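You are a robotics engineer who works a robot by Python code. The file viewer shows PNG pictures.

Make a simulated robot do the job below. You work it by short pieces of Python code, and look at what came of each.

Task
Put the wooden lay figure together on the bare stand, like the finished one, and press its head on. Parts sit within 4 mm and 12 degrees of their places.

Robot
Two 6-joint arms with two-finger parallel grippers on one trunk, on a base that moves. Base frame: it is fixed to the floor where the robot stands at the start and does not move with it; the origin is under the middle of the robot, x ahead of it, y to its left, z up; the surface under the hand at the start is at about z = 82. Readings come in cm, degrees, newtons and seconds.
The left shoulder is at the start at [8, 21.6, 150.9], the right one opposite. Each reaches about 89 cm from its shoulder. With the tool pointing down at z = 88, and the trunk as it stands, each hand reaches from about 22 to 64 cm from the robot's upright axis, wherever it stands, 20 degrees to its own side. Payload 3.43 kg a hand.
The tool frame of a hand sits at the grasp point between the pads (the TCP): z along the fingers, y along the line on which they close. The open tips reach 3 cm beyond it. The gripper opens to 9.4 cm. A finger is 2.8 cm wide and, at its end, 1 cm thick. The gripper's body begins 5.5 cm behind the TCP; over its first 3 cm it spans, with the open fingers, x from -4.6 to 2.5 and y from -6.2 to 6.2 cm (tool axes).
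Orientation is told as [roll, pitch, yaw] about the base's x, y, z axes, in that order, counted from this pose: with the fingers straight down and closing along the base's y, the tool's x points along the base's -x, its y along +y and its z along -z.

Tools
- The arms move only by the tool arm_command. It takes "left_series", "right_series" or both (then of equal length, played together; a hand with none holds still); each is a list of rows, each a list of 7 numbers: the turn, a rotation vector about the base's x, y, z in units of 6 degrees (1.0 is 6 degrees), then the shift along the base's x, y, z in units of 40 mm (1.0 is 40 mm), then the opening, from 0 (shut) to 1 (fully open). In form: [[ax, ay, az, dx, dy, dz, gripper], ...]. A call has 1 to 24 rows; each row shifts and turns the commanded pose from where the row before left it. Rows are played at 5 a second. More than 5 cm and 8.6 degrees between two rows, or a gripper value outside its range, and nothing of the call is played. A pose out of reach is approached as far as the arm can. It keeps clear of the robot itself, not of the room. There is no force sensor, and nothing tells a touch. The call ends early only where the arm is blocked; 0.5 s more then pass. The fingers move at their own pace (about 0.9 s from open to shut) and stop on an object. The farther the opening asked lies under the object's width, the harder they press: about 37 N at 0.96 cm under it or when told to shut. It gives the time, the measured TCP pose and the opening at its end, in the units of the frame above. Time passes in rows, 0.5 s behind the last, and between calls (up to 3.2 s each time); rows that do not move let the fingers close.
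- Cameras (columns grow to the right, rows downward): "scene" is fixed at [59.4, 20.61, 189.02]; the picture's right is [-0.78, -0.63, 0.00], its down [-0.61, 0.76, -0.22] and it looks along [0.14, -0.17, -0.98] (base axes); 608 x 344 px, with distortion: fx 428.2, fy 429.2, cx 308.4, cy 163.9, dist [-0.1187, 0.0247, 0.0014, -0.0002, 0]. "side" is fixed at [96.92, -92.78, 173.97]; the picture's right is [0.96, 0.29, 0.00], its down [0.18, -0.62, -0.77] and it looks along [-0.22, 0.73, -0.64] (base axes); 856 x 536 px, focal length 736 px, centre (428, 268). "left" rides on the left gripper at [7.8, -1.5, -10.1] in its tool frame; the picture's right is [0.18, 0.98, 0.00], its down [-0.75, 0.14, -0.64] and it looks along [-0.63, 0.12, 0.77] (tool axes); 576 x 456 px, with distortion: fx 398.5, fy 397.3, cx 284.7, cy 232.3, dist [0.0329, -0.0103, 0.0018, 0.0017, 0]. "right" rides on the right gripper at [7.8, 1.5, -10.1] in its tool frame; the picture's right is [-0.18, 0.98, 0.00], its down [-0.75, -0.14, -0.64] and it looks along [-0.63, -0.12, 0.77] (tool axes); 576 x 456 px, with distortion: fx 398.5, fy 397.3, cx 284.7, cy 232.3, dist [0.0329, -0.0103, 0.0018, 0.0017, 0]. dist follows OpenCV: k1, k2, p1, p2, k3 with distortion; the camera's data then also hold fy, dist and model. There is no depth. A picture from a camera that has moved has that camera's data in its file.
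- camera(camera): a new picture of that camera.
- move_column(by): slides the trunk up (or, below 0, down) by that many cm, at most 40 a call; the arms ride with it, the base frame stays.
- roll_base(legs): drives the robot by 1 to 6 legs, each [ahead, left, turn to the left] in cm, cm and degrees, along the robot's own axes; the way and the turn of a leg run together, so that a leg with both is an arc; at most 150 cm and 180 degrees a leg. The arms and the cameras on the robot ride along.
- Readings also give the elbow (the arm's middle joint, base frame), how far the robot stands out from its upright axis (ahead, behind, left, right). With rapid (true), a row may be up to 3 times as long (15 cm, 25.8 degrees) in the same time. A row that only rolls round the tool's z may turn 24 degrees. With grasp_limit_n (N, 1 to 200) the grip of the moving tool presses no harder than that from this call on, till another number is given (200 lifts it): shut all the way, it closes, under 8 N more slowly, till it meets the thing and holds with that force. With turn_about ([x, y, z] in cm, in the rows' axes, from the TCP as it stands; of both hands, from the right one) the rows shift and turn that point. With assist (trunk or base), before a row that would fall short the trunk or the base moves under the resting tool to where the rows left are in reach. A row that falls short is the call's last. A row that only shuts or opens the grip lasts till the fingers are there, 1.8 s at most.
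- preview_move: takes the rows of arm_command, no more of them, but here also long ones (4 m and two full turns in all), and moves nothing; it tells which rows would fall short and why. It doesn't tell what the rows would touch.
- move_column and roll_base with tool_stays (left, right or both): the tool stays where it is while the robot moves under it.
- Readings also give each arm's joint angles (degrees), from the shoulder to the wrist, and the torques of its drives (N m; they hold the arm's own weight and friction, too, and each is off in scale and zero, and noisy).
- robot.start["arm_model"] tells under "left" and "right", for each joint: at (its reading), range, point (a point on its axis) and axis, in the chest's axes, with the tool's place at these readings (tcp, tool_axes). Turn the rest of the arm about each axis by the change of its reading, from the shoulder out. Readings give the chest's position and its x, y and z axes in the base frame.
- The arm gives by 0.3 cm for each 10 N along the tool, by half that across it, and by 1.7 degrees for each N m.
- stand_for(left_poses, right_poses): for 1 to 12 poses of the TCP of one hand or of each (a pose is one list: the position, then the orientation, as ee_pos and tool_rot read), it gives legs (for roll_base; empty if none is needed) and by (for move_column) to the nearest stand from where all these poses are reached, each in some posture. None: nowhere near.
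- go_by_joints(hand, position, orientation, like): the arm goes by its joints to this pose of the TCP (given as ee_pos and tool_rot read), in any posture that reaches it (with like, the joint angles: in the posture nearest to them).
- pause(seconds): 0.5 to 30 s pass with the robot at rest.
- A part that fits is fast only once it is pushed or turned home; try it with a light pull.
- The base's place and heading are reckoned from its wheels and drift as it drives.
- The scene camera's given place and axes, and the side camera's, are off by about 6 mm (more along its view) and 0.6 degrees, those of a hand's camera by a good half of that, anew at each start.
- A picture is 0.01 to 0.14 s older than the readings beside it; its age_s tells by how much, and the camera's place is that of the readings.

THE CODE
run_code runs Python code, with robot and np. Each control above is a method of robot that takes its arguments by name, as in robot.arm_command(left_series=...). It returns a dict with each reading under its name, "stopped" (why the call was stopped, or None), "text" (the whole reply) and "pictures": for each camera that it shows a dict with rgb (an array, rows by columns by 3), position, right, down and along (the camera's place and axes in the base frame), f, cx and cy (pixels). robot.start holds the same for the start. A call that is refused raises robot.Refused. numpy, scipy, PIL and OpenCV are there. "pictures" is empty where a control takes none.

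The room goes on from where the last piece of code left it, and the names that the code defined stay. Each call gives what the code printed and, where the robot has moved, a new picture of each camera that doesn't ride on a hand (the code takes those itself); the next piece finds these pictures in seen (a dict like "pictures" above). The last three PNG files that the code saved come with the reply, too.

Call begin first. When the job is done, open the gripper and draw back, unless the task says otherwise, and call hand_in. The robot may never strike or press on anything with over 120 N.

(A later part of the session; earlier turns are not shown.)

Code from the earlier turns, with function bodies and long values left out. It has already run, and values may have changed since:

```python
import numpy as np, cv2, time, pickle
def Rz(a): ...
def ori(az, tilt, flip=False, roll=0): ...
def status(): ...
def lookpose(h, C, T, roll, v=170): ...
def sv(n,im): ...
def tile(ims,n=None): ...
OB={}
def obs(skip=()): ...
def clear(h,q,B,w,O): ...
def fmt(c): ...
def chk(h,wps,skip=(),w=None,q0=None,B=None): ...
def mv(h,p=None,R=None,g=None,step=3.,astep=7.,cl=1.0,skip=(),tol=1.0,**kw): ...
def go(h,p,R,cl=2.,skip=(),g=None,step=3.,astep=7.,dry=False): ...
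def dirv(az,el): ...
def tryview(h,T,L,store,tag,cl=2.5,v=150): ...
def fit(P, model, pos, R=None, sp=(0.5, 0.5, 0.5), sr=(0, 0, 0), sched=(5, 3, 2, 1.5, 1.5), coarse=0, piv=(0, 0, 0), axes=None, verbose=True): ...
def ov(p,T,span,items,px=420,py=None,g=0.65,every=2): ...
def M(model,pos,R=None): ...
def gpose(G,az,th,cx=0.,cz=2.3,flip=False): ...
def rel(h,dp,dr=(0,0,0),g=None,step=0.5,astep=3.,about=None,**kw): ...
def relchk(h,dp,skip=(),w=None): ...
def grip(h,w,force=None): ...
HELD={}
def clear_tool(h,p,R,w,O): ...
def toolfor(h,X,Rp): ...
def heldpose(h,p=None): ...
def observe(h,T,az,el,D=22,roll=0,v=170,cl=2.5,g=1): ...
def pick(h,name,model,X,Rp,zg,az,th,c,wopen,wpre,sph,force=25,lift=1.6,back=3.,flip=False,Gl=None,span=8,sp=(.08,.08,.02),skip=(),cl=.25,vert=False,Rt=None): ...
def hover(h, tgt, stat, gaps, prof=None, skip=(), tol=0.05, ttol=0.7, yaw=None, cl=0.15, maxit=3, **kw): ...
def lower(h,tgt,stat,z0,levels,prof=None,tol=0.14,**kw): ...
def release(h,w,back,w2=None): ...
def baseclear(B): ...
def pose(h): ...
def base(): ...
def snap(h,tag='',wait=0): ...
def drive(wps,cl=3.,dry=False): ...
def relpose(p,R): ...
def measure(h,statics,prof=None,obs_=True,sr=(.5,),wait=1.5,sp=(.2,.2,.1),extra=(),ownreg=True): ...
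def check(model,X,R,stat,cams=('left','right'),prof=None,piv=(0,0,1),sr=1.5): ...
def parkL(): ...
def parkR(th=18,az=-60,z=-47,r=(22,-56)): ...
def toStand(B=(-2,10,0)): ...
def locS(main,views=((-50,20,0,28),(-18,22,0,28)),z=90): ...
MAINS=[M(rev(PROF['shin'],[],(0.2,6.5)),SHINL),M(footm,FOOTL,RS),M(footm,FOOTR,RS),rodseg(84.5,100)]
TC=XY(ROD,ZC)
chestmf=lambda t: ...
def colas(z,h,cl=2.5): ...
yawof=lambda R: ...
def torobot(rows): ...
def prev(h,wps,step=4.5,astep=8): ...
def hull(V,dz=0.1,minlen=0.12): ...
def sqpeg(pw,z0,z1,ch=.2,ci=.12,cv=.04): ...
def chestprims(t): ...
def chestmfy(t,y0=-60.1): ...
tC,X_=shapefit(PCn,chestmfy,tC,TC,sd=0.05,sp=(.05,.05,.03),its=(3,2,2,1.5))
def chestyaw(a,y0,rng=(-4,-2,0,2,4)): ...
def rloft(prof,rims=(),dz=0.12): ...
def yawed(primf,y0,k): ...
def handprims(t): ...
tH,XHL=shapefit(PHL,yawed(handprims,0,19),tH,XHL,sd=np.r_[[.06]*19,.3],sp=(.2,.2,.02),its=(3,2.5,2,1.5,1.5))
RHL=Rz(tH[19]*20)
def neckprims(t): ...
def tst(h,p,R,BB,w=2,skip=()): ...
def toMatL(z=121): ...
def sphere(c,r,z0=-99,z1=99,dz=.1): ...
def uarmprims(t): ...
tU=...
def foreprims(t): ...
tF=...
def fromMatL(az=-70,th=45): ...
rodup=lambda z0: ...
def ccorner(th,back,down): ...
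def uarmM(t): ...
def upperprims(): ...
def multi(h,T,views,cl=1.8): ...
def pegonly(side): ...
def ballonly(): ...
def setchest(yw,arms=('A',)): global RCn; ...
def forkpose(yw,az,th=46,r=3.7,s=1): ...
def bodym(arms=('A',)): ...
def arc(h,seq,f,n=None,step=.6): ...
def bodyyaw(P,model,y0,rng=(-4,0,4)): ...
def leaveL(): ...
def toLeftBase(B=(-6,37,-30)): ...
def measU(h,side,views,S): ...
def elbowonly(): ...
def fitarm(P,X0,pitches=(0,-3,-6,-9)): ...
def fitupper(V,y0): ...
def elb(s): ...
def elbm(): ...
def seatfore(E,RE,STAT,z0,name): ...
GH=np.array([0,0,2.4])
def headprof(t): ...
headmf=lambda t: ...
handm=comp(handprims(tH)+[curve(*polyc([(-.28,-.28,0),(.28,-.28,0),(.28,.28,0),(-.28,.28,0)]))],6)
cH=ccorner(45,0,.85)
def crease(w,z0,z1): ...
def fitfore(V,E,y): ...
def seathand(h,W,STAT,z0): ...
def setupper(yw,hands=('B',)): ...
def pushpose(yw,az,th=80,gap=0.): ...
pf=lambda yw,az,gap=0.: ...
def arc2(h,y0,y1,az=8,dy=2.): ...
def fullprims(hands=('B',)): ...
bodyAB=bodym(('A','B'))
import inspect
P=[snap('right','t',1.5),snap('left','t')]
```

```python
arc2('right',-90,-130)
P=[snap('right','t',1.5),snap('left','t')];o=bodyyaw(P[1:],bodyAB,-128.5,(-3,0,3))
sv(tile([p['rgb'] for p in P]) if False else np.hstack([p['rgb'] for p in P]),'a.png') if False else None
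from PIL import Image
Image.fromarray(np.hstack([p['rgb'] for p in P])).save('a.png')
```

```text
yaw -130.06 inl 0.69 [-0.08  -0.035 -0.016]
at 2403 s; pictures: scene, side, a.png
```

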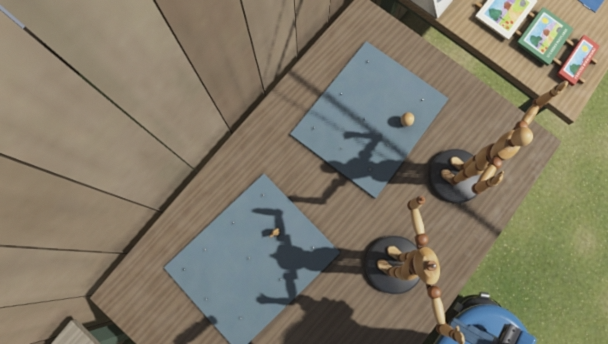

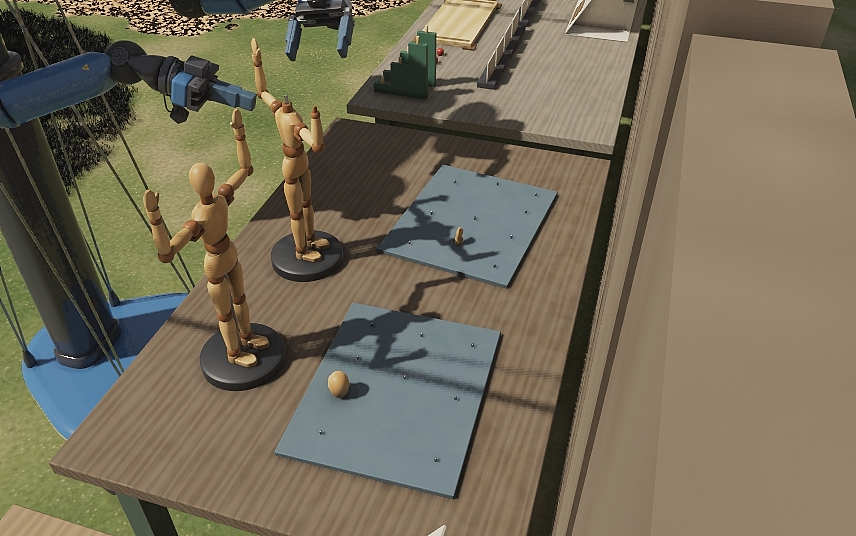

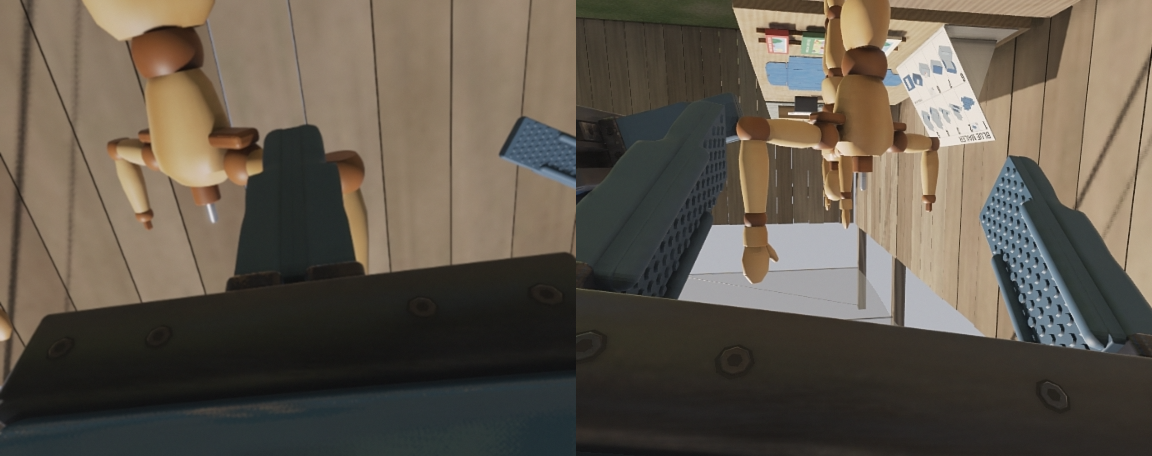

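```python
print(fmt(relchk('left',[0,6,0])) if False else '')
try: print(relchk('left',[0,6,0]))
except Exception as e: print(e)
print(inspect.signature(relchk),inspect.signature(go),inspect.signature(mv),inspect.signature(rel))
```

```text
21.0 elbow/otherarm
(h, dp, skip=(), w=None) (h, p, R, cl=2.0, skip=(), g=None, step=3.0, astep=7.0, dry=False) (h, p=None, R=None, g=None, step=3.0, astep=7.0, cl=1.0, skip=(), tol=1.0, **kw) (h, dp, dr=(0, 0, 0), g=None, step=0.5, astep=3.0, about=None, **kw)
at 2403 s; pictures: none, as the robot has not moved
```

```python
rel('left',[0,6,0],step=2)
arc2('right',-130,-168)
P=[snap('right','t',1.5),snap('left','t')];o=bodyyaw(P[1:],bodyAB,-168,(-3,0,3));o=bodyyaw(P,bodyAB,-168,(-3,0,3))
Image.fromarray(np.hstack([p['rgb'] for p in P])).save('a.png');status()
```

```text
yaw -167.52 inl 0.65 [-0.135 -0.054  0.025]
yaw -167.52 inl 0.58 [-0.148  0.141  0.016]
left [ 40.93  33.01 116.63] [  16.9  -57.6 -102.7] w 9.4 q [  18.6   26.1    0.    84.6   63.  -107.4  -86.2]
right [ 37.59  13.73 112.66] [ -0.7 -74.9   6.4] w 0.02 q [-33.9  -1.    0.  104.8 -41.9 -38.4  42. ]
base [-20.119  16.571  -0.297 150.13 ] [-18.79, 15.59, -3.0] t 2410.1
at 2410 s; pictures: scene, side, a.png
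```

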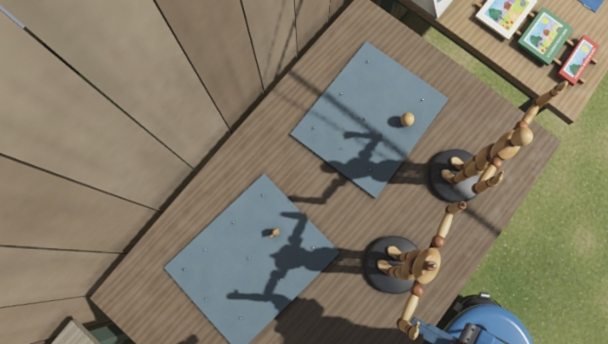

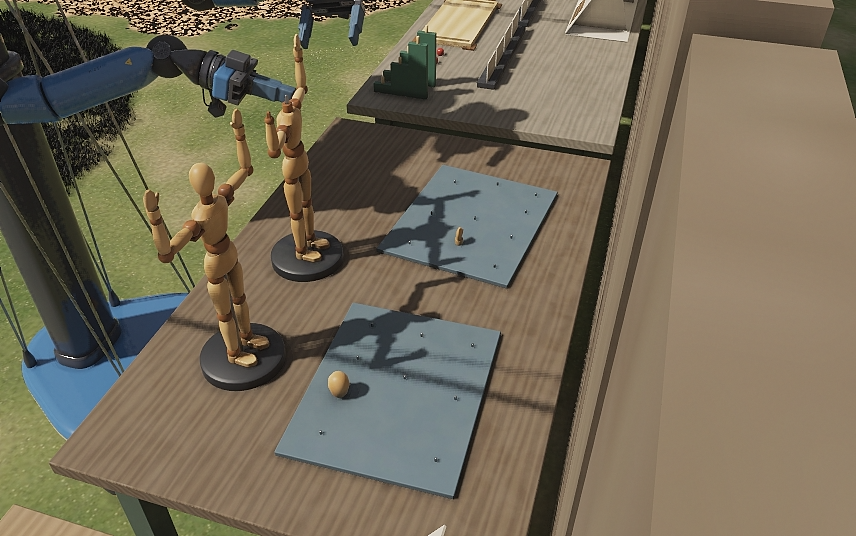

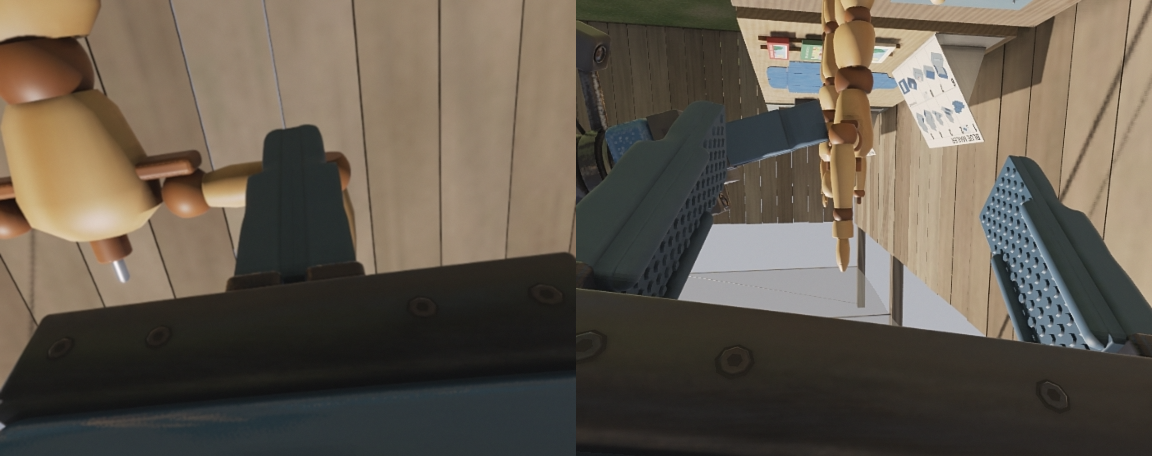

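```python
arc2('right',-168,-178)
P=[snap('right','t',1.5),snap('left','t')];o=bodyyaw(P[1:],bodyAB,-177.5,(-2,0,2));o=bodyyaw(P,bodyAB,-177.5,(-2,0,2))
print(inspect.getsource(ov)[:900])
```

```text
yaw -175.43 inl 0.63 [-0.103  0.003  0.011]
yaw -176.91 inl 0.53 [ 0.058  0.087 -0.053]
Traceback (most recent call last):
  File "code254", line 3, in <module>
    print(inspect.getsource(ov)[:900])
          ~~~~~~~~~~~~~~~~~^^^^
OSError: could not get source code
at 2413 s; pictures: scene, side
```

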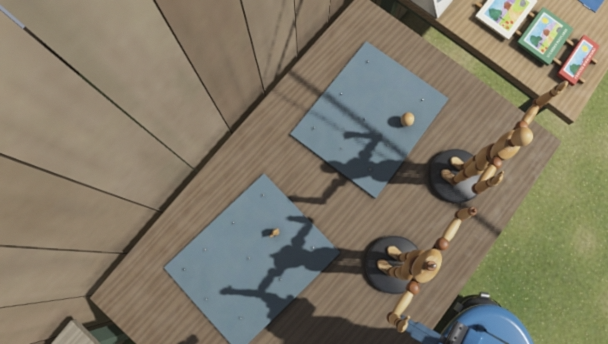

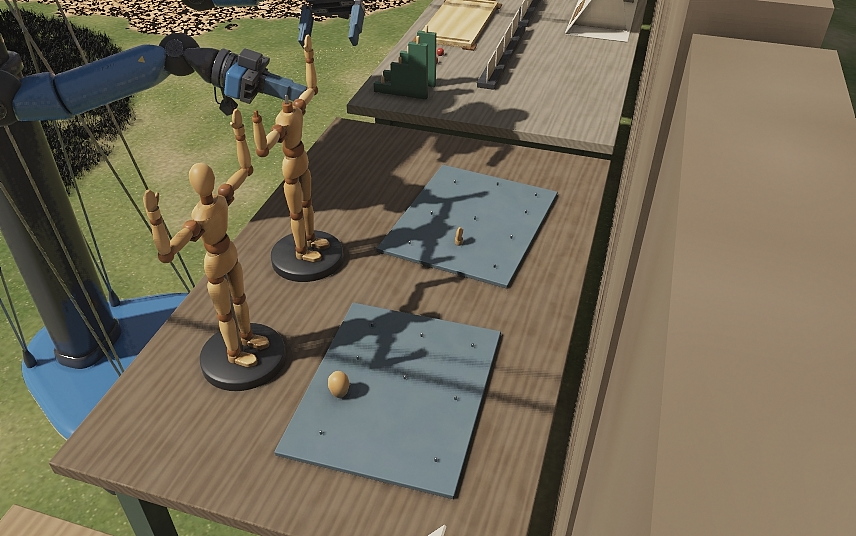

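```python
S=snap('scene','t');S2=snap('side','t')
for V in ([S],[S2],[S,P[1]],[S,S2]+P):
    try:o=bodyyaw(V,bodyAB,-177,(-2,0,2))
    except Exception as e:print(e)
```

```text
yaw -177.68 inl 0.73 [-0.22   0.187  0.   ]
yaw -175.68 inl 0.52 [-0.319  0.057  0.146]
yaw -177.79 inl 0.66 [-0.19   0.208  0.027]
yaw -177.77 inl 0.51 [-0.202  0.205 -0.067]
at 2413 s; pictures: none, as the robot has not moved
```

```python
setupper(-177.5)
T=np.array([42.8,8,113.])
for az,el,D in ((-110,50,36),(-125,50,36),(-100,60,36),(-120,40,34)):
    try:
        p,R=lookpose('left',T,az,el,D)
        print(az,el,D,np.round(p,1),tst('left',p,R,base()),fmt(clear('left',p,R)) if False else '')
    except Exception as e: print('x',e)
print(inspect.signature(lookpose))
```

```text
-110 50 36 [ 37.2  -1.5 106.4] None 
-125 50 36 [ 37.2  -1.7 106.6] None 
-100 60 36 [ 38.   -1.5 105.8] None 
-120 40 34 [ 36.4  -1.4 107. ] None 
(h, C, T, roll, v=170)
at 2413 s; pictures: none, as the robot has not moved
```

```python
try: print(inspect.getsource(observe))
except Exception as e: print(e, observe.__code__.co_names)
for az,el,D in ((-110,45,38),(-125,45,38),(-100,55,38),(-120,35,36)):
    C=T-D*dirv(az,-el) if False else T+D*np.array([-np.cos(np.radians(az))*np.cos(np.radians(el)),-np.sin(np.radians(az))*np.cos(np.radians(el)),np.sin(np.radians(el))])
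    p,R=lookpose('left',C,T,0);print(az,el,D,np.round(C,1),np.round(p,1),tst('left',p,R,base()))
print(P[1]['position'],P[1]['along'])
```

```text
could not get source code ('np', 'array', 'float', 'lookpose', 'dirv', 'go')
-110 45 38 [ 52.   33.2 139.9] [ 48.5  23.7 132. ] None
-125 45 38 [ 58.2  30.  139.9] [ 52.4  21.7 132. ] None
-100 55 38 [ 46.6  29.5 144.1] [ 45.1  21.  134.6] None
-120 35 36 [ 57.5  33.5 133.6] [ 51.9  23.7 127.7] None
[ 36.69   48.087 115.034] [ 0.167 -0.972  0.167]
at 2413 s; pictures: none, as the robot has not moved
```

```python
res=[]
for az in (-120,-100,-80,-60):
  for el in (25,40,55):
    for roll in (0,90,180,-90):
        D=36
        C=T+D*np.array([-np.cos(np.radians(az))*np.cos(np.radians(el)),-np.sin(np.radians(az))*np.cos(np.radians(el)),np.sin(np.radians(el))])
        p,R=lookpose('left',C,T,roll);r=tst('left',p,R,base())
        if r: print(az,el,roll,np.round(p,1),r)
```

```text
-120 25 -90 [ 51.9  27.1 122.8] (14, '21.7 fore/handB')
-120 40 0 [ 51.2  22.5 129.2] (3, '19.0 elbow/handB')
-120 40 -90 [ 50.3  24.2 128. ] (2, '20.2 fore/handB')
-100 40 180 [ 46.1  26.6 126.7] (6, '21.9 fore/handB')
-100 40 -90 [ 44.3  25.8 128. ] (5, '22.4 fore/handB')
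-100 55 180 [ 45.3  22.4 131.1] (5, '20.0 elbow/handB')
-100 55 -90 [ 43.5  21.4 132.1] (7, '20.5 elbow/handB')
-80 25 180 [ 39.   29.4 121.4] (23, '19.6 fore/neighL')
-80 25 -90 [ 37.6  28.5 122.8] (16, '25.4 fore/handB')
-80 40 180 [ 39.5  26.6 126.7] (21, '24.0 fore/handB')
-80 40 -90 [ 38.1  25.2 128. ] (23, '24.8 fore/handB')
-80 55 180 [ 40.2  22.4 131.1] (14, '22.2 fore/handB')
-80 55 -90 [ 38.9  20.8 132.1] (8, '22.8 fore/handB')
-60 25 90 [ 33.7  27.1 122.8] (4, '24.1 fore/handB')
-60 25 180 [ 31.9  26.8 121.4] (39, '23.0 arm/column')
-60 25 -90 [ 30.9  25.4 122.8] (11, '17.6 arm/column')
-60 40 180 [ 33.4  24.3 126.7] (27, '25.7 fore/handB')
-60 40 -90 [ 32.5  22.6 128. ] (10, '25.1 arm/column')
-60 55 180 [ 35.5  20.7 131.1] (24, '24.6 fore/handB')
-60 55 -90 [ 34.7  18.7 132.1] (5, '25.1 fore/handB')
at 2413 s; pictures: none, as the robot has not moved
```

```python
observe('left',T,-80,40,D=38,roll=180)
V=snap('left','t',1.5);print(V['position'],V['along'])
o=bodyyaw([V],bodyAB,-177,(-2,0,2))
Image.fromarray(V['rgb']).save('a.png')
```

```text
[ 38.031  36.204 136.836] [ 0.114 -0.641 -0.759]
yaw -177.96 inl 0.64 [-0.024 -0.022 -0.025]
at 2421 s; pictures: scene, side, a.png
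```

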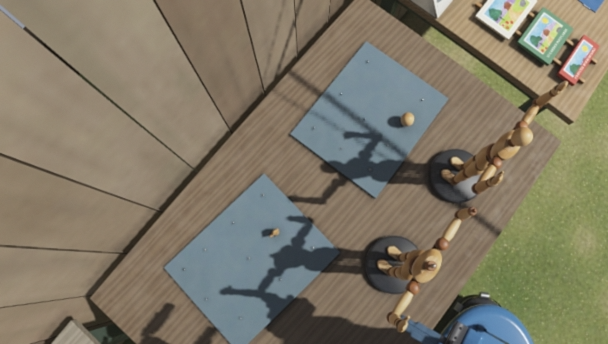

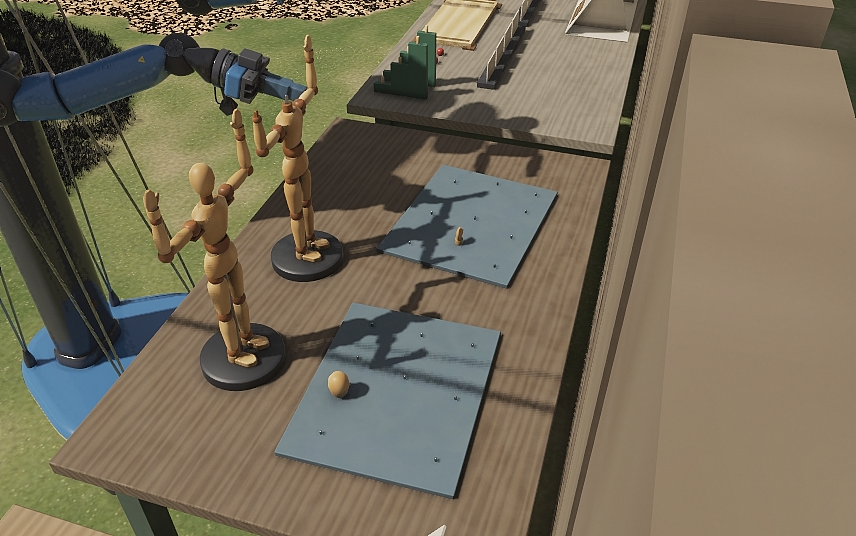

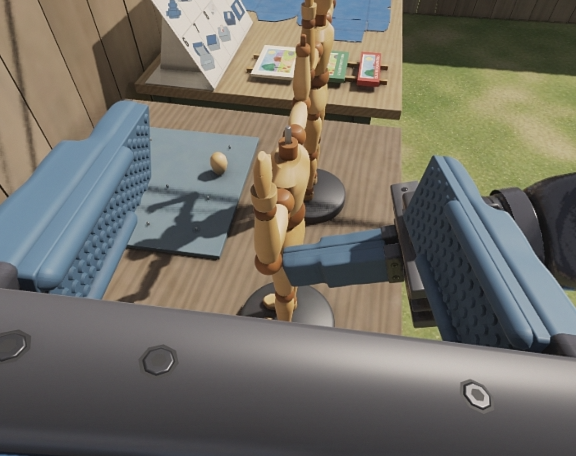

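```python
arc2('right',-178,-180.3,dy=.6)
V=snap('left','t',1.5);S=snap('scene','t')
o=bodyyaw([V],bodyAB,-180,(-2,0,2));o=bodyyaw([S],bodyAB,-180,(-2,0,2))
print(pose('right')[0],pf(-180.3,8)[0])
```

```text
yaw 179.91 inl 0.69 [-0.023 -0.021 -0.025]
yaw -179.88 inl 0.74 [-0.216  0.201 -0.002]
[ 38.719  18.387 112.57 ] [ 38.641  18.256 112.536]
at 2423 s; pictures: scene, side
```

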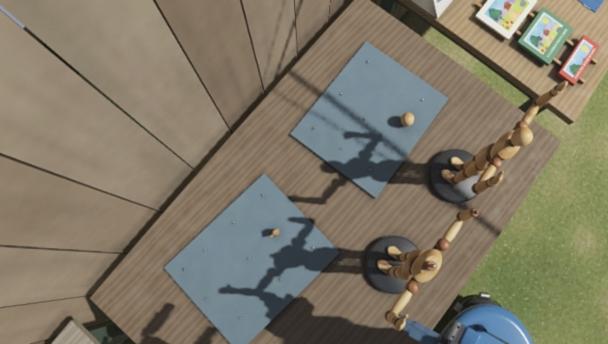

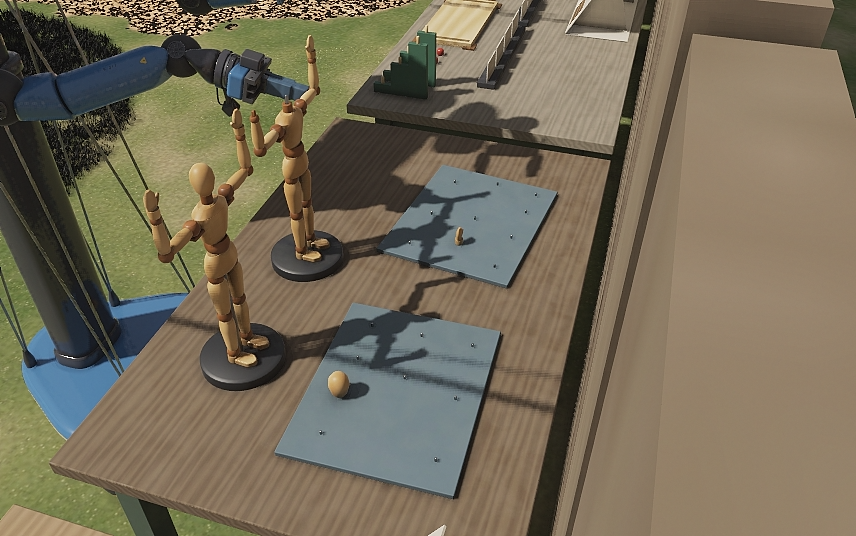

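```python
rel('right',[.11,0,0],step=.06)
V=snap('left','t',1.5);S=snap('scene','t')
o=bodyyaw([V],bodyAB,-180.6,(-2,0,2));o=bodyyaw([S],bodyAB,-180.6,(-2,0,2))
print(pose('right')[0])
rel('right',[-1,0,0],step=.4);rel('right',[-6,-1,0],step=2)
V=snap('left','t',1.5);S=snap('scene','t')
o=bodyyaw([V],bodyAB,-180.6,(-2,0,2));o=bodyyaw([S],bodyAB,-180.6,(-2,0,2));status()
```

```text
yaw 179.52 inl 0.68 [-0.022 -0.028 -0.029]
yaw 179.69 inl 0.73 [-0.21   0.197 -0.004]
[ 38.739  18.188 112.49 ]
yaw 179.61 inl 0.68 [ 0.007 -0.034 -0.023]
yaw 179.70 inl 0.73 [-0.211  0.2   -0.001]
left [ 41.09  24.84 128.19] [-49.4  76.1  47. ] w 9.4 q [ 12.2  26.1   0.   92.7  83.1 -96.2 107.6]
right [ 32.97  13.88 112.48] [  0.3 -75.3   5.4] w 0.02 q [-38.7  -7.    0.  110.8 -47.4 -41.4  47.7]
base [-20.119  16.571  -0.297 150.13 ] [-18.79, 15.59, -3.0] t 2428.9
at 2429 s; pictures: scene, side
```

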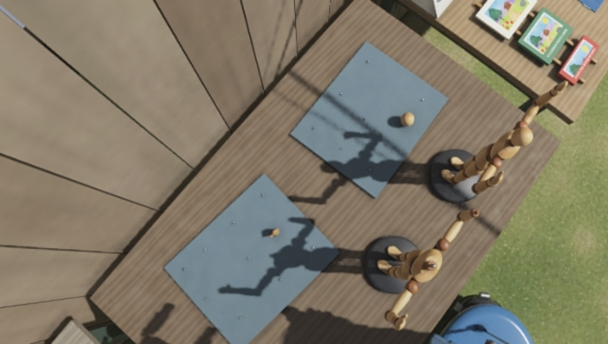

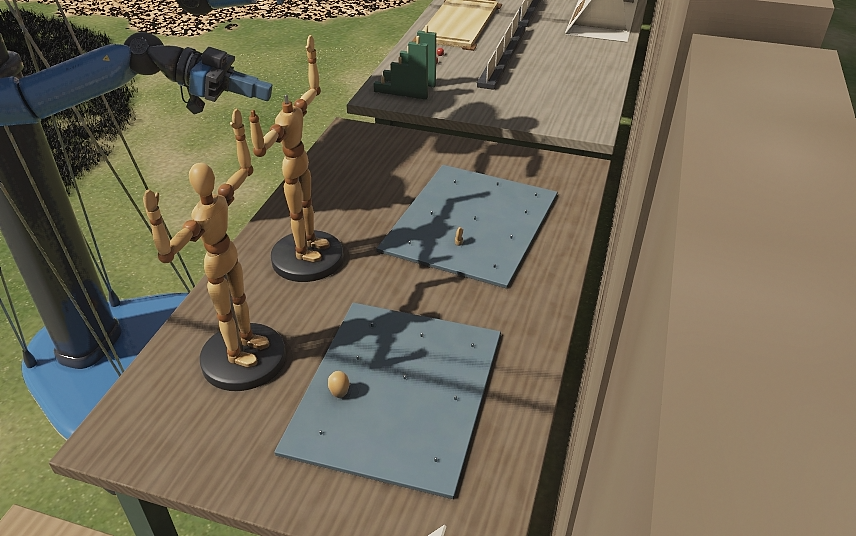

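```python
setupper(-180.4)
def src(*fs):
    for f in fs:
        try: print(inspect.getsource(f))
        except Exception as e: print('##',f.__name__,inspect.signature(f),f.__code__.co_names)
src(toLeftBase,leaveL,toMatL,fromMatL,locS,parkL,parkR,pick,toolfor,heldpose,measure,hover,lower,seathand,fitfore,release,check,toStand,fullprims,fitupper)
print(list(OB.keys()))
```

```text
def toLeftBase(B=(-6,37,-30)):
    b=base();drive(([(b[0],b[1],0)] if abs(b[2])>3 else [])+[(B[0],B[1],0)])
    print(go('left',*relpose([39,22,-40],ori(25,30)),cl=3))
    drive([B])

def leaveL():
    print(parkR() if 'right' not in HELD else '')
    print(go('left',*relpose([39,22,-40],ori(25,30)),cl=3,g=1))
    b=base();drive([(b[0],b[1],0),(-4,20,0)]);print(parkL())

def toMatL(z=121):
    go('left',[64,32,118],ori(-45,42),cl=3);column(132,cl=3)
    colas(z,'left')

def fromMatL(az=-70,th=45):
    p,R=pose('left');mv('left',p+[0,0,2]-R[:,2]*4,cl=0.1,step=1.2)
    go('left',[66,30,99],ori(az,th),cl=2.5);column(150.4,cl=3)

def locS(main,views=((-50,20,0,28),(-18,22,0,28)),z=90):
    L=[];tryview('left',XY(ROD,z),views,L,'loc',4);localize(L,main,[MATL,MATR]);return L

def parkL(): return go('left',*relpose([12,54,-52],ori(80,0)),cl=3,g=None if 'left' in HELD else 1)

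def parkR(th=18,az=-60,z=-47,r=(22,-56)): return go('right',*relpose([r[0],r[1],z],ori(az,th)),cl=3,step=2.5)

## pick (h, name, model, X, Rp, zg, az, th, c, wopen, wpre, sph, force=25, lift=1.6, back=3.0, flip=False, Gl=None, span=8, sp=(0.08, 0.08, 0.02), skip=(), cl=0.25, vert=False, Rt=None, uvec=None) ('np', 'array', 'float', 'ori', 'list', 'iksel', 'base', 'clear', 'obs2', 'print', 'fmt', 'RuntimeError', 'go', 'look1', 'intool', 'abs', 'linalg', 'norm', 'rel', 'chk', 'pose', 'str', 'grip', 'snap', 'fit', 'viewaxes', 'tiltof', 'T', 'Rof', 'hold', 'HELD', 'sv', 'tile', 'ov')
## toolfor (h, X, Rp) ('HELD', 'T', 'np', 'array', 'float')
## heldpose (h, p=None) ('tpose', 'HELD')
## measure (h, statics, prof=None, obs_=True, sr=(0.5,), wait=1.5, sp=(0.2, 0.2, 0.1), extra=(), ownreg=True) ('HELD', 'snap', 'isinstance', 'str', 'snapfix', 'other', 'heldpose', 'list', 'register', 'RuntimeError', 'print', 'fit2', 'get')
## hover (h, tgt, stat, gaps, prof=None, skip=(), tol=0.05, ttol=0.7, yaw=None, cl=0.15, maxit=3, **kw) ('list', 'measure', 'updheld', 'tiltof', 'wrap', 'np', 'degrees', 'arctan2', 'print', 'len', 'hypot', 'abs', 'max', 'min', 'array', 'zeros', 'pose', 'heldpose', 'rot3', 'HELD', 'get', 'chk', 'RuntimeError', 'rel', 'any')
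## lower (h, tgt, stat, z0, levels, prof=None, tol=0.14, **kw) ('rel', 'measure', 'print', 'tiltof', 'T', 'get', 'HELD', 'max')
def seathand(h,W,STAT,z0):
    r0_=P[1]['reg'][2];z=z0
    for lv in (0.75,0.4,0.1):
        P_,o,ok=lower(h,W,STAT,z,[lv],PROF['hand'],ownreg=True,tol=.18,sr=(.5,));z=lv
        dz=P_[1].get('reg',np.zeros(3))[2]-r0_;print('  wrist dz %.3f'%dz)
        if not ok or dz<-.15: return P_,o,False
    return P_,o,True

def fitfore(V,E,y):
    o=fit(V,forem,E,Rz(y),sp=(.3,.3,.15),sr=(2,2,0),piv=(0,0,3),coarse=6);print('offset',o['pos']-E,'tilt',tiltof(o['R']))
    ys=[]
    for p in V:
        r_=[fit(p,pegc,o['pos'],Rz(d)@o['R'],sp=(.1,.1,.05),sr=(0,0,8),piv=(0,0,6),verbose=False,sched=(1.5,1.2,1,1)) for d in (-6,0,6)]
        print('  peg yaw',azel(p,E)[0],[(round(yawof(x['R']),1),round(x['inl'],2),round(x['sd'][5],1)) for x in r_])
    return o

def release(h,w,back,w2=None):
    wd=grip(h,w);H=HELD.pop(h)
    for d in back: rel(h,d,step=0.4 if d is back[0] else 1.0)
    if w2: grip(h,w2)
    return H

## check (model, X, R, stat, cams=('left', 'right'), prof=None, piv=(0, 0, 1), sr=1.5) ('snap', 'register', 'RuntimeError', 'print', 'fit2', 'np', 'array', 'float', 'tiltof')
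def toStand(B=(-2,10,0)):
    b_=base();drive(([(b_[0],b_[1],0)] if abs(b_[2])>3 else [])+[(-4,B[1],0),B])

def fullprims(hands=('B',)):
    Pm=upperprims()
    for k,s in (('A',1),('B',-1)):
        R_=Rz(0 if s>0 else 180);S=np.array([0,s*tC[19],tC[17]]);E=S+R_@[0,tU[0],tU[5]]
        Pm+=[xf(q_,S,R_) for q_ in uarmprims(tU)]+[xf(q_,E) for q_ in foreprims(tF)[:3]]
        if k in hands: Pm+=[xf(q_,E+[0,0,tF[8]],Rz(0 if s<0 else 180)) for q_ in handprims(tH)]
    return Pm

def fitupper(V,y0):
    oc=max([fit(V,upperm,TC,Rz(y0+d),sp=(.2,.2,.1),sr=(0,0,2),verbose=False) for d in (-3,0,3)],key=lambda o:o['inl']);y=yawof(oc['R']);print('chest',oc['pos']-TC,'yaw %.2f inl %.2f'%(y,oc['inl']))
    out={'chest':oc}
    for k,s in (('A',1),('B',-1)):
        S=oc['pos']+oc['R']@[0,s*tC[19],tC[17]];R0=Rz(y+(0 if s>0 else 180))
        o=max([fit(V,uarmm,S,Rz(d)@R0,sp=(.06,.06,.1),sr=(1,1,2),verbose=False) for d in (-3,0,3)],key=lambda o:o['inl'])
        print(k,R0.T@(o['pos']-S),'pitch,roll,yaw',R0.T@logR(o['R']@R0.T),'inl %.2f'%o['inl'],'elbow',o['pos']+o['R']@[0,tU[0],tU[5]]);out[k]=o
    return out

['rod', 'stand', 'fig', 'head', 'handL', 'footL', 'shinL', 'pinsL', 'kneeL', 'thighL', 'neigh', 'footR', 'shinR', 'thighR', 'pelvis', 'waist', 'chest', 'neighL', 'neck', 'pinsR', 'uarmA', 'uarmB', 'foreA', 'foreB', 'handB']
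at 2429 s; pictures: none, as the robot has not moved
```

```python
import linecache
ks=[k for k in linecache.cache if str(k).startswith('code')]
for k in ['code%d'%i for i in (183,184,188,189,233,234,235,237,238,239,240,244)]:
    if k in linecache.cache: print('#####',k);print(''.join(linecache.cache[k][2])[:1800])
print(XHL,yawof(RHL),HELD.keys(),len(MAINS))
```

```text
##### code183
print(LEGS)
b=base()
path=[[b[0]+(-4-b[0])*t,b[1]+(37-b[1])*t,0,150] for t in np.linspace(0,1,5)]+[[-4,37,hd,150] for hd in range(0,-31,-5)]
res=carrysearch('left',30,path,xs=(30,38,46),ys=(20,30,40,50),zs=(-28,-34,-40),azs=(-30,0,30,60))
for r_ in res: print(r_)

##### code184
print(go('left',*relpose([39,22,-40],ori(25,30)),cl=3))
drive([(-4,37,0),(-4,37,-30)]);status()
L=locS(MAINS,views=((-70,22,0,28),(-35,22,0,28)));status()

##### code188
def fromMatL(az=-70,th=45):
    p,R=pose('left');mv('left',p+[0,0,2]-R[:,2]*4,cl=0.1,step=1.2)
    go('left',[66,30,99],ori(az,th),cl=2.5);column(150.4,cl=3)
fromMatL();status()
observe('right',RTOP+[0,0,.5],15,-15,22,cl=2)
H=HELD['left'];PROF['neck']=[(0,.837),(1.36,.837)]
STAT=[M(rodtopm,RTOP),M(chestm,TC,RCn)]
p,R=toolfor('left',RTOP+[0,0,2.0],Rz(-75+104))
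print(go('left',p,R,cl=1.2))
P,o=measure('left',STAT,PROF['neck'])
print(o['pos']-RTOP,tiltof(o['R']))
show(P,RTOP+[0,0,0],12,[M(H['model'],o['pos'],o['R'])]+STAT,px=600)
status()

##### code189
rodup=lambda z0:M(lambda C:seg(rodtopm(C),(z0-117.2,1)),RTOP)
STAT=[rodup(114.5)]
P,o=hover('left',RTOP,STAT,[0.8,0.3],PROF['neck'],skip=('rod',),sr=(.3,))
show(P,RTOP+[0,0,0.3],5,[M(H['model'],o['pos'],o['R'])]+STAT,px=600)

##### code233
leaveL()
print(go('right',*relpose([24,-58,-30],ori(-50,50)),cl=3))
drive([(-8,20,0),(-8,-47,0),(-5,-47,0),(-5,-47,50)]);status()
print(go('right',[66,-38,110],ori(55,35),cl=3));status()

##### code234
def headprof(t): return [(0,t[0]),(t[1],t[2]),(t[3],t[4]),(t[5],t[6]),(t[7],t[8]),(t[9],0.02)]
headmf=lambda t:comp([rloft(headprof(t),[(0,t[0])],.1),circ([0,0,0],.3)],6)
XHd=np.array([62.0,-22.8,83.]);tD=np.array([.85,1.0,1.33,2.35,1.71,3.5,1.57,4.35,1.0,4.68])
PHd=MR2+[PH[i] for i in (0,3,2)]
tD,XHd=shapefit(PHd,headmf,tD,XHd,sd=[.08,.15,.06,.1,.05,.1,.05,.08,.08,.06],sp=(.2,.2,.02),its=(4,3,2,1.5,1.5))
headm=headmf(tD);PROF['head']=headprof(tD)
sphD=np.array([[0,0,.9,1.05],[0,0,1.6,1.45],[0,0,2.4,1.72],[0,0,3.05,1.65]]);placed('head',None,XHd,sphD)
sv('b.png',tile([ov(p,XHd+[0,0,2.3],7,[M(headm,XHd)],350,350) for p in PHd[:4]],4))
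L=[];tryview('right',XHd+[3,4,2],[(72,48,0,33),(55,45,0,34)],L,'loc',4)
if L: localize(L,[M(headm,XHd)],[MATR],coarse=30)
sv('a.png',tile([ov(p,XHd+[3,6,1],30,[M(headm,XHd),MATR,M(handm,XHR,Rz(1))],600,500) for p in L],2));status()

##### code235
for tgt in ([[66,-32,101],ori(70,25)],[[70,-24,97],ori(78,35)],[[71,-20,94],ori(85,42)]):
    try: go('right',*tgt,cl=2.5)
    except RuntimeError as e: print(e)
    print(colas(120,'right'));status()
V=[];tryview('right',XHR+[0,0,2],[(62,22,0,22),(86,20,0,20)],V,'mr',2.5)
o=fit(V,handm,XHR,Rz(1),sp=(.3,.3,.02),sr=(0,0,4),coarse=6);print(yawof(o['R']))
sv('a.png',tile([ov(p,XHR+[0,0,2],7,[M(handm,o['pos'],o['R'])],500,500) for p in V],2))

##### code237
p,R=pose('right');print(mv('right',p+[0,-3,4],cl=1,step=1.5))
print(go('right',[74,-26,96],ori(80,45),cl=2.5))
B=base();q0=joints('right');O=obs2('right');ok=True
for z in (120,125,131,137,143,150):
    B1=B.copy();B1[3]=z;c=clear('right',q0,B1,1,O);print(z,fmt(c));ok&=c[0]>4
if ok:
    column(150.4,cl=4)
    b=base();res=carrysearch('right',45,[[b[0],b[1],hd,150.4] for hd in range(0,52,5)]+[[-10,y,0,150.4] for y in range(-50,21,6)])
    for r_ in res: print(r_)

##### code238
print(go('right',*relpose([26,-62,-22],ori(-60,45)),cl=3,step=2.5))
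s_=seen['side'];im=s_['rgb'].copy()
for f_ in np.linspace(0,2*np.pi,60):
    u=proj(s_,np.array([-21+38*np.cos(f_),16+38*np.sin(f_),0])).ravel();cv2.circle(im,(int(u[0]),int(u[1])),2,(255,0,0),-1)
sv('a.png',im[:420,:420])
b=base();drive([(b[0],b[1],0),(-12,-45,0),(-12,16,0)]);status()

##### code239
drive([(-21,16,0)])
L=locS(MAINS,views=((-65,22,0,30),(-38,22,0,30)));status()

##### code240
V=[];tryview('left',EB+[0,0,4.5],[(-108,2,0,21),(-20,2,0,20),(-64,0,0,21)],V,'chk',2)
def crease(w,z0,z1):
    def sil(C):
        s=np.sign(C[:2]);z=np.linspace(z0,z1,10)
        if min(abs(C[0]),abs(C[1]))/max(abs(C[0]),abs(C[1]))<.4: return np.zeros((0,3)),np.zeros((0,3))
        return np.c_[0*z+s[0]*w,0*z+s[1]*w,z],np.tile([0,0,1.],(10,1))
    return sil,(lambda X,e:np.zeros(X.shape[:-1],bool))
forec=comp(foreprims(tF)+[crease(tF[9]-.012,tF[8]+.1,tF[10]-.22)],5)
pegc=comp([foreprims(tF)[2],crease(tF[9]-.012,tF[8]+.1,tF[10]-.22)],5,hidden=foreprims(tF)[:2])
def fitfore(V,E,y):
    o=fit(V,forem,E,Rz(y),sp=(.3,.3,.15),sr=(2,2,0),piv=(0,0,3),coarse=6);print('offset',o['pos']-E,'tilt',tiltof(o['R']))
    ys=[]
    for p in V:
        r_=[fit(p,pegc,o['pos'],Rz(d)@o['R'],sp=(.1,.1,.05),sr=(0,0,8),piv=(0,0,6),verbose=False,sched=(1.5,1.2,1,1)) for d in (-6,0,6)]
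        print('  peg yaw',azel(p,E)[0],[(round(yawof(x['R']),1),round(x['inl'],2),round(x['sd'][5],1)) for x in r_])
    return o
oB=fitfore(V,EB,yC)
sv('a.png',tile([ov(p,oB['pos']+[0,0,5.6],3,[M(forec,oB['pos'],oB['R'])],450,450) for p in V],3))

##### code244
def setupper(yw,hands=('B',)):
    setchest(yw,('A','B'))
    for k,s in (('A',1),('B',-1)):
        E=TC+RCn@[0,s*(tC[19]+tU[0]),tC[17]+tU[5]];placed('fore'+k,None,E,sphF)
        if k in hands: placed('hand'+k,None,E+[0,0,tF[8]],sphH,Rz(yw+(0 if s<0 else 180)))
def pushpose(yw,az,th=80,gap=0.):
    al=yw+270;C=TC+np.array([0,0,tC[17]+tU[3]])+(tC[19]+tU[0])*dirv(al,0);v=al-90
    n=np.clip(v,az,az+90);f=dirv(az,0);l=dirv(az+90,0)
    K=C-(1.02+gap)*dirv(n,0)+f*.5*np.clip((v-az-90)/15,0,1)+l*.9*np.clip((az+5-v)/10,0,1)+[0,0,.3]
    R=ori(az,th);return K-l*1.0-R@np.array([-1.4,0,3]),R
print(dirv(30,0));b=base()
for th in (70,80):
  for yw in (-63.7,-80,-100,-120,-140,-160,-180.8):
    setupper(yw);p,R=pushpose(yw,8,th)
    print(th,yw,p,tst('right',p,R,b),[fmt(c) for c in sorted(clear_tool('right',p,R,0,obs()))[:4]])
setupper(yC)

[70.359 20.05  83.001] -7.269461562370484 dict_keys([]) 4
at 2429 s; pictures: none, as the robot has not moved
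```

```python
yF=-180.4
EA=TC+Rz(yF)@[0,tC[19]+tU[0],tC[17]+tU[5]];WA=EA+[0,0,tF[8]];print(EA,WA,GH,cH)
for dz in (0,1.3,3):
    p,R=gpose(WA+GH+[0,0,dz],yF+90,45,cH[0],cH[2]);print(dz,np.round(p,2),[fmt(c) for c in sorted(clear_tool('left',p,R,3.0,obs(('foreA',))))[:4]])
T=WA+[0,0,1.5]
for B3 in [(-4,37,-30),(-4,30,-30),(-4,24,-30),(-4,20,-15),(-4,14,0),(-10,37,-30),(-10,28,-30),(-10,20,-20),(-10,10,0),(-10,4,0),(-16,16,-15),(-16,6,0)]:
    BB=B3+(150.4,)
    print(B3,round(baseclear(np.array(B3,float)),1),[tst('left',*gpose(WA+GH+[0,0,dz],yF+90,45,cH[0],cH[2]),BB) for dz in (0,3)],[(az,tst('right',*lookpose('right',T-dirv(az,-8)*22,T,0,170),BB)) for az in (-15,5,25)])
print([tst('left',*gpose(XHL+GH,-97.3,45,cH[0],cH[2]),(-4,37,-30,z)) for z in (118,122,126)])
```

```text
[ 42.731  -3.004 113.445] [ 42.731  -3.004 118.97 ] [0.  0.  2.4] [np.float64(0.7989592359914346), 0, np.float64(2.3989592359914345)]
0 [ 42.74  -1.87 123.63] ['2.4 tip+/fig', '3.1 tip-/fig', '4.4 cam/handB', '4.5 fin+/fig']
1.3 [ 42.74  -1.87 124.93] ['2.6 tip+/fig', '3.2 tip-/fig', '5.1 fin+/fig', '5.3 cam/handB']
3 [ 42.74  -1.87 126.63] ['3.4 tip+/fig', '3.9 tip-/fig', '6.1 fin+/fig', '6.4 fin-/fig']
(-4, 37, -30) 7.8 [(25, '5.0 fore/handB'), (21, '6.0 elbow/handB')] [(-15, (12, '16.7 arm/column')), (5, (20, '20.9 arm/column')), (25, (25, '22.0 fore/fig'))]
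(-4, 30, -30) 11.5 [(18, '4.3 fore/handB'), (14, '4.7 elbow/handB')] [(-15, (10, '18.4 arm/column')), (5, (13, '16.0 arm/column')), (25, (26, '22.0 fore/fig'))]
(-4, 24, -30) 15.7 [(13, '4.0 fore/handB'), (9, '4.2 elbow/handB')] [(-15, (10, '15.3 arm/column')), (5, (10, '17.9 arm/column')), (25, (19, '20.2 arm/column'))]
(-4, 20, -15) 17.8 [(14, '5.0 fore/handB'), (10, '5.5 elbow/handB')] [(-15, (3, '15.2 arm/column')), (5, (1, '16.2 arm/column')), (25, (8, '8.9 arm/column'))]
(-4, 14, 0) 22.7 [(13, '6.1 fore/handB'), (9, '7.0 fore/handB')] [(-15, None), (5, None), (25, None)]
(-10, 37, -30) 13.3 [(27, '6.3 fore/handB'), (23, '7.6 fore/handB')] [(-15, (21, '19.9 arm/column')), (5, (28, '24.2 fore/fig')), (25, (31, '22.0 fore/fig'))]
(-10, 28, -30) 17.5 [(18, '5.5 fore/handB'), (14, '6.4 fore/handB')] [(-15, (18, '17.9 arm/column')), (5, (20, '19.7 arm/column')), (25, (32, '22.0 fore/fig'))]
(-10, 20, -20) 22.3 [(14, '5.9 fore/handB'), (11, '6.8 fore/handB')] [(-15, (14, '15.7 arm/column')), (5, (11, '18.0 arm/column')), (25, (19, '19.8 arm/column'))]
(-10, 10, 0) 29.9 [(12, '7.4 fore/handB'), (8, '8.5 fore/handB')] [(-15, (10, '13.4 arm/column')), (5, (2, '18.3 arm/column')), (25, (4, '9.0 arm/column'))]
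(-10, 4, 0) 28.6 [(6, '7.5 fore/handB'), (3, '8.6 fore/handB')] [(-15, (16, '8.4 arm/column')), (5, (6, '15.9 arm/column')), (25, (4, '16.6 arm/column'))]
(-16, 16, -15) 29.6 [(15, '7.5 fore/handB'), (12, '8.8 fore/handB')] [(-15, (22, '15.8 arm/column')), (5, (17, '18.3 arm/column')), (25, (23, '22.0 fore/fig'))]
(-16, 6, 0) 34.6 [(12, '8.7 fore/handB'), (9, '10.1 fore/handB')] [(-15, (21, '14.3 arm/column')), (5, (12, '18.2 arm/column')), (25, (12, '15.7 arm/column'))]
[(19, '8.1 upper/table'), (23, '10.5 elbow/table'), (25, '13.2 elbow/table')]
at 2429 s; pictures: none, as the robot has not moved
```

```python
print(fmt(relchk('left',[-2,8,4])) if False else relchk('left',[-2,8,4]))
rel('left',[-2,8,4],step=2.5)
print(go('right',[24,-2,110],ori(5,55),cl=3))
print(parkR());grip('right',9.4,200)
status()
```

```text
10.4 tip-/handB
(array([0.156, 0.174, 0.06 ]), array([-0.088, -0.309, -0.121]))
(array([0.053, 0.187, 0.03 ]), array([ 0.323, -0.363,  0.295]))
left [ 39.24  33.01 132.14] [-49.4  76.1  46.9] w 9.4 q [  22.1   29.2    0.    95.6   89.3 -104.9  113.1]
right [  0.27 -41.1  103.09] [  0.4 -17.8 -62.8] w 9.41 q [ 69.5  -5.5   0.  118.2   3.3 -95.2  -8.9]
base [-20.129  16.571  -0.297 150.13 ] [-18.79, 15.59, -3.0] t 2439.4
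at 2439 s; pictures: scene, side
```

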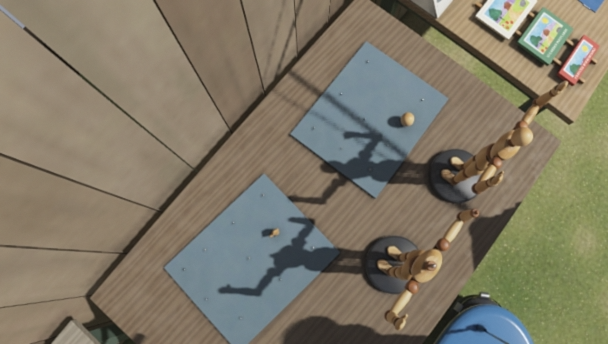

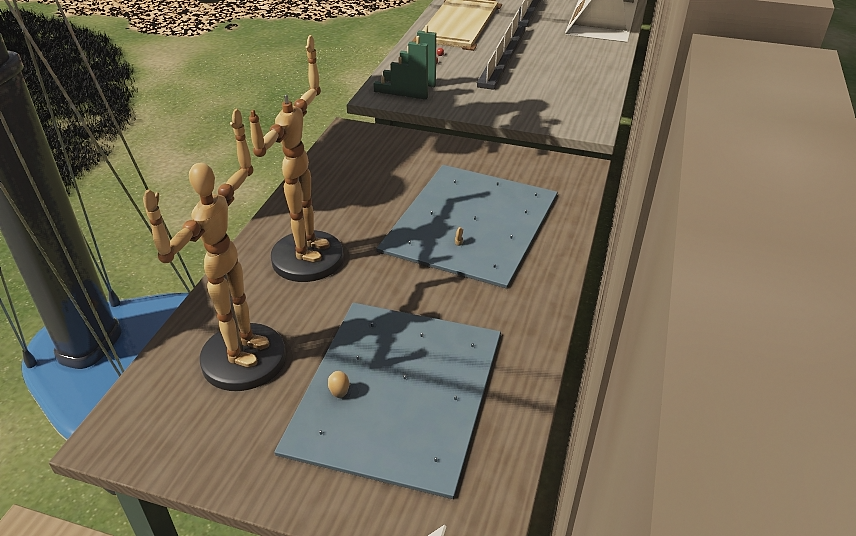

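```python
print(go('left',*relpose([39,22,-40],ori(25,30)),cl=3))
drive([(-12,37,0),(-6,37,0),(-6,37,-30)]);status()
L=locS(MAINS,views=((-70,22,0,28),(-35,22,0,28)));status()
sv('a.png',tile([p['rgb'] for p in L],2))
```

```text
(array([ 0.26 , -0.149, -0.12 ]), array([-0.079, -0.036, -0.309]))
drive clearance (np.float64(9.586644554704051), 'base', 'legs')
base [ -6.213  37.575 -30.408 150.14 ] []
left [ 40.81  32.89 110.02] [ -0.2 -30.1  -8.1] w 9.4 q [-10.5 -16.7   0.  137.9 -16.8 -95.6  29.9]
right [-16.04 -22.9  103.14] [  0.4 -17.8 -92.9] w 9.41 q [ 69.6  -5.6   0.  118.3   3.3 -95.2  -9. ]
base [ -6.213  37.575 -30.408 150.14 ] [-3.94, 36.18, -32.9] t 2449.5
  coarse [-0.05   0.054] inl 0.51 n 463
  coarse [-0.181  0.059] inl 0.74 n 473
  tri z err 0.044476599893826574
  yaw 0.05377760956917393 inl 0.58 n 622
drift [-0.019  0.224  0.   ] yaw 0.05739367854734116 inl 0.60 sd [0.007 0.008 0.044]
left [32.96 12.43 97.67] [  8.9 -39.  -51.7] w 9.4 q [-41.4  -8.4   0.  104.4 -25.  -64.6  30.4]
right [-16.04 -22.91 103.14] [  0.4 -17.8 -93. ] w 9.41 q [ 69.6  -5.6   0.  118.3   3.3 -95.2  -9. ]
base [ -6.176  37.39  -30.465 150.14 ] [-3.94, 36.18, -32.9] t 2459.4
at 2459 s; pictures: scene, side, a.png
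```

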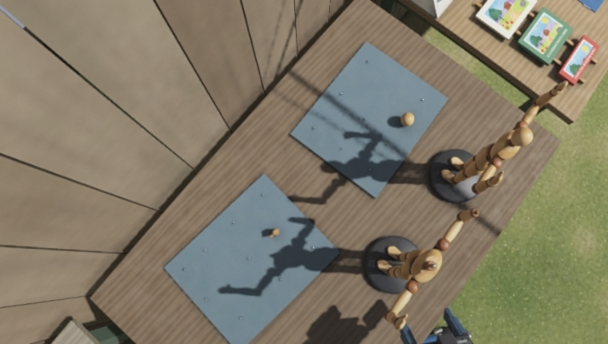

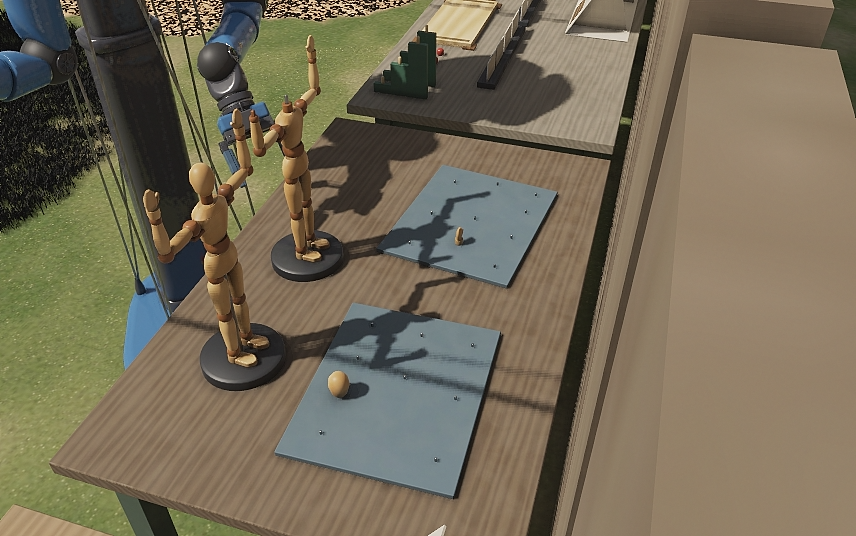

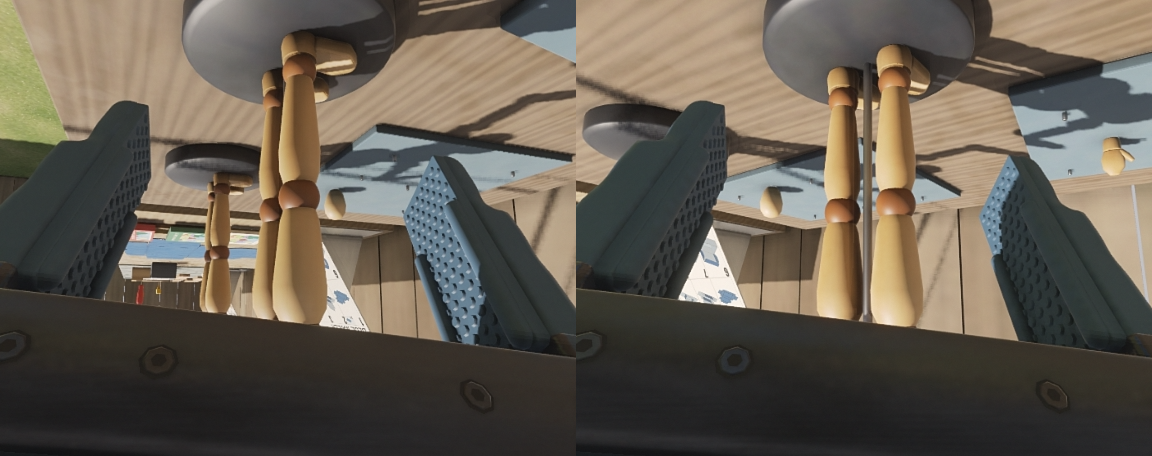

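```python
print(go('left',[30,26,100],ori(-40,35),cl=3))
print(go('left',[44,38,108],ori(-30,35),cl=4))
toMatL(122);status()
V=[];tryview('left',XHL+[0,0,2],[(-60,22,0,22),(-95,22,0,20)],V,'ml',2.5)
o=fit(V,handm,XHL,RHL,sp=(.3,.3,.02),sr=(0,0,4),coarse=6);print(yawof(o['R']),o['pos']-XHL)
sv('a.png',tile([ov(p,XHL+[0,0,2],7,[M(handm,o['pos'],o['R'])],500,500) for p in V],2))
```

```text
(array([0.154, 0.007, 0.03 ]), array([-0.063,  0.053, -0.071]))
(array([ 0.096, -0.192,  0.02 ]), array([-0.312, -0.051,  0.013]))
left [65.68 27.51 99.89] [  0.4 -42.1 -48. ] w 9.4 q [  17.    29.6    0.   112.4   20.9 -103.3  -19.7]
right [-15.93 -22.93  75.  ] [  0.4 -17.9 -92.9] w 9.41 q [ 69.6  -5.7   0.  118.3   3.4 -95.   -9. ]
base [ -6.049  37.235 -30.465 122.05 ] [-3.94, 36.18, -32.9] t 2470.6
  fit [70.423 20.065 83.034] dx [0.064 0.015 0.033 0.698] sd [0.006 0.014 0.009 0.507] inl 0.75 n 386
-6.571496839419282 [0.064 0.015 0.033]
at 2479 s; pictures: scene, side, a.png
```

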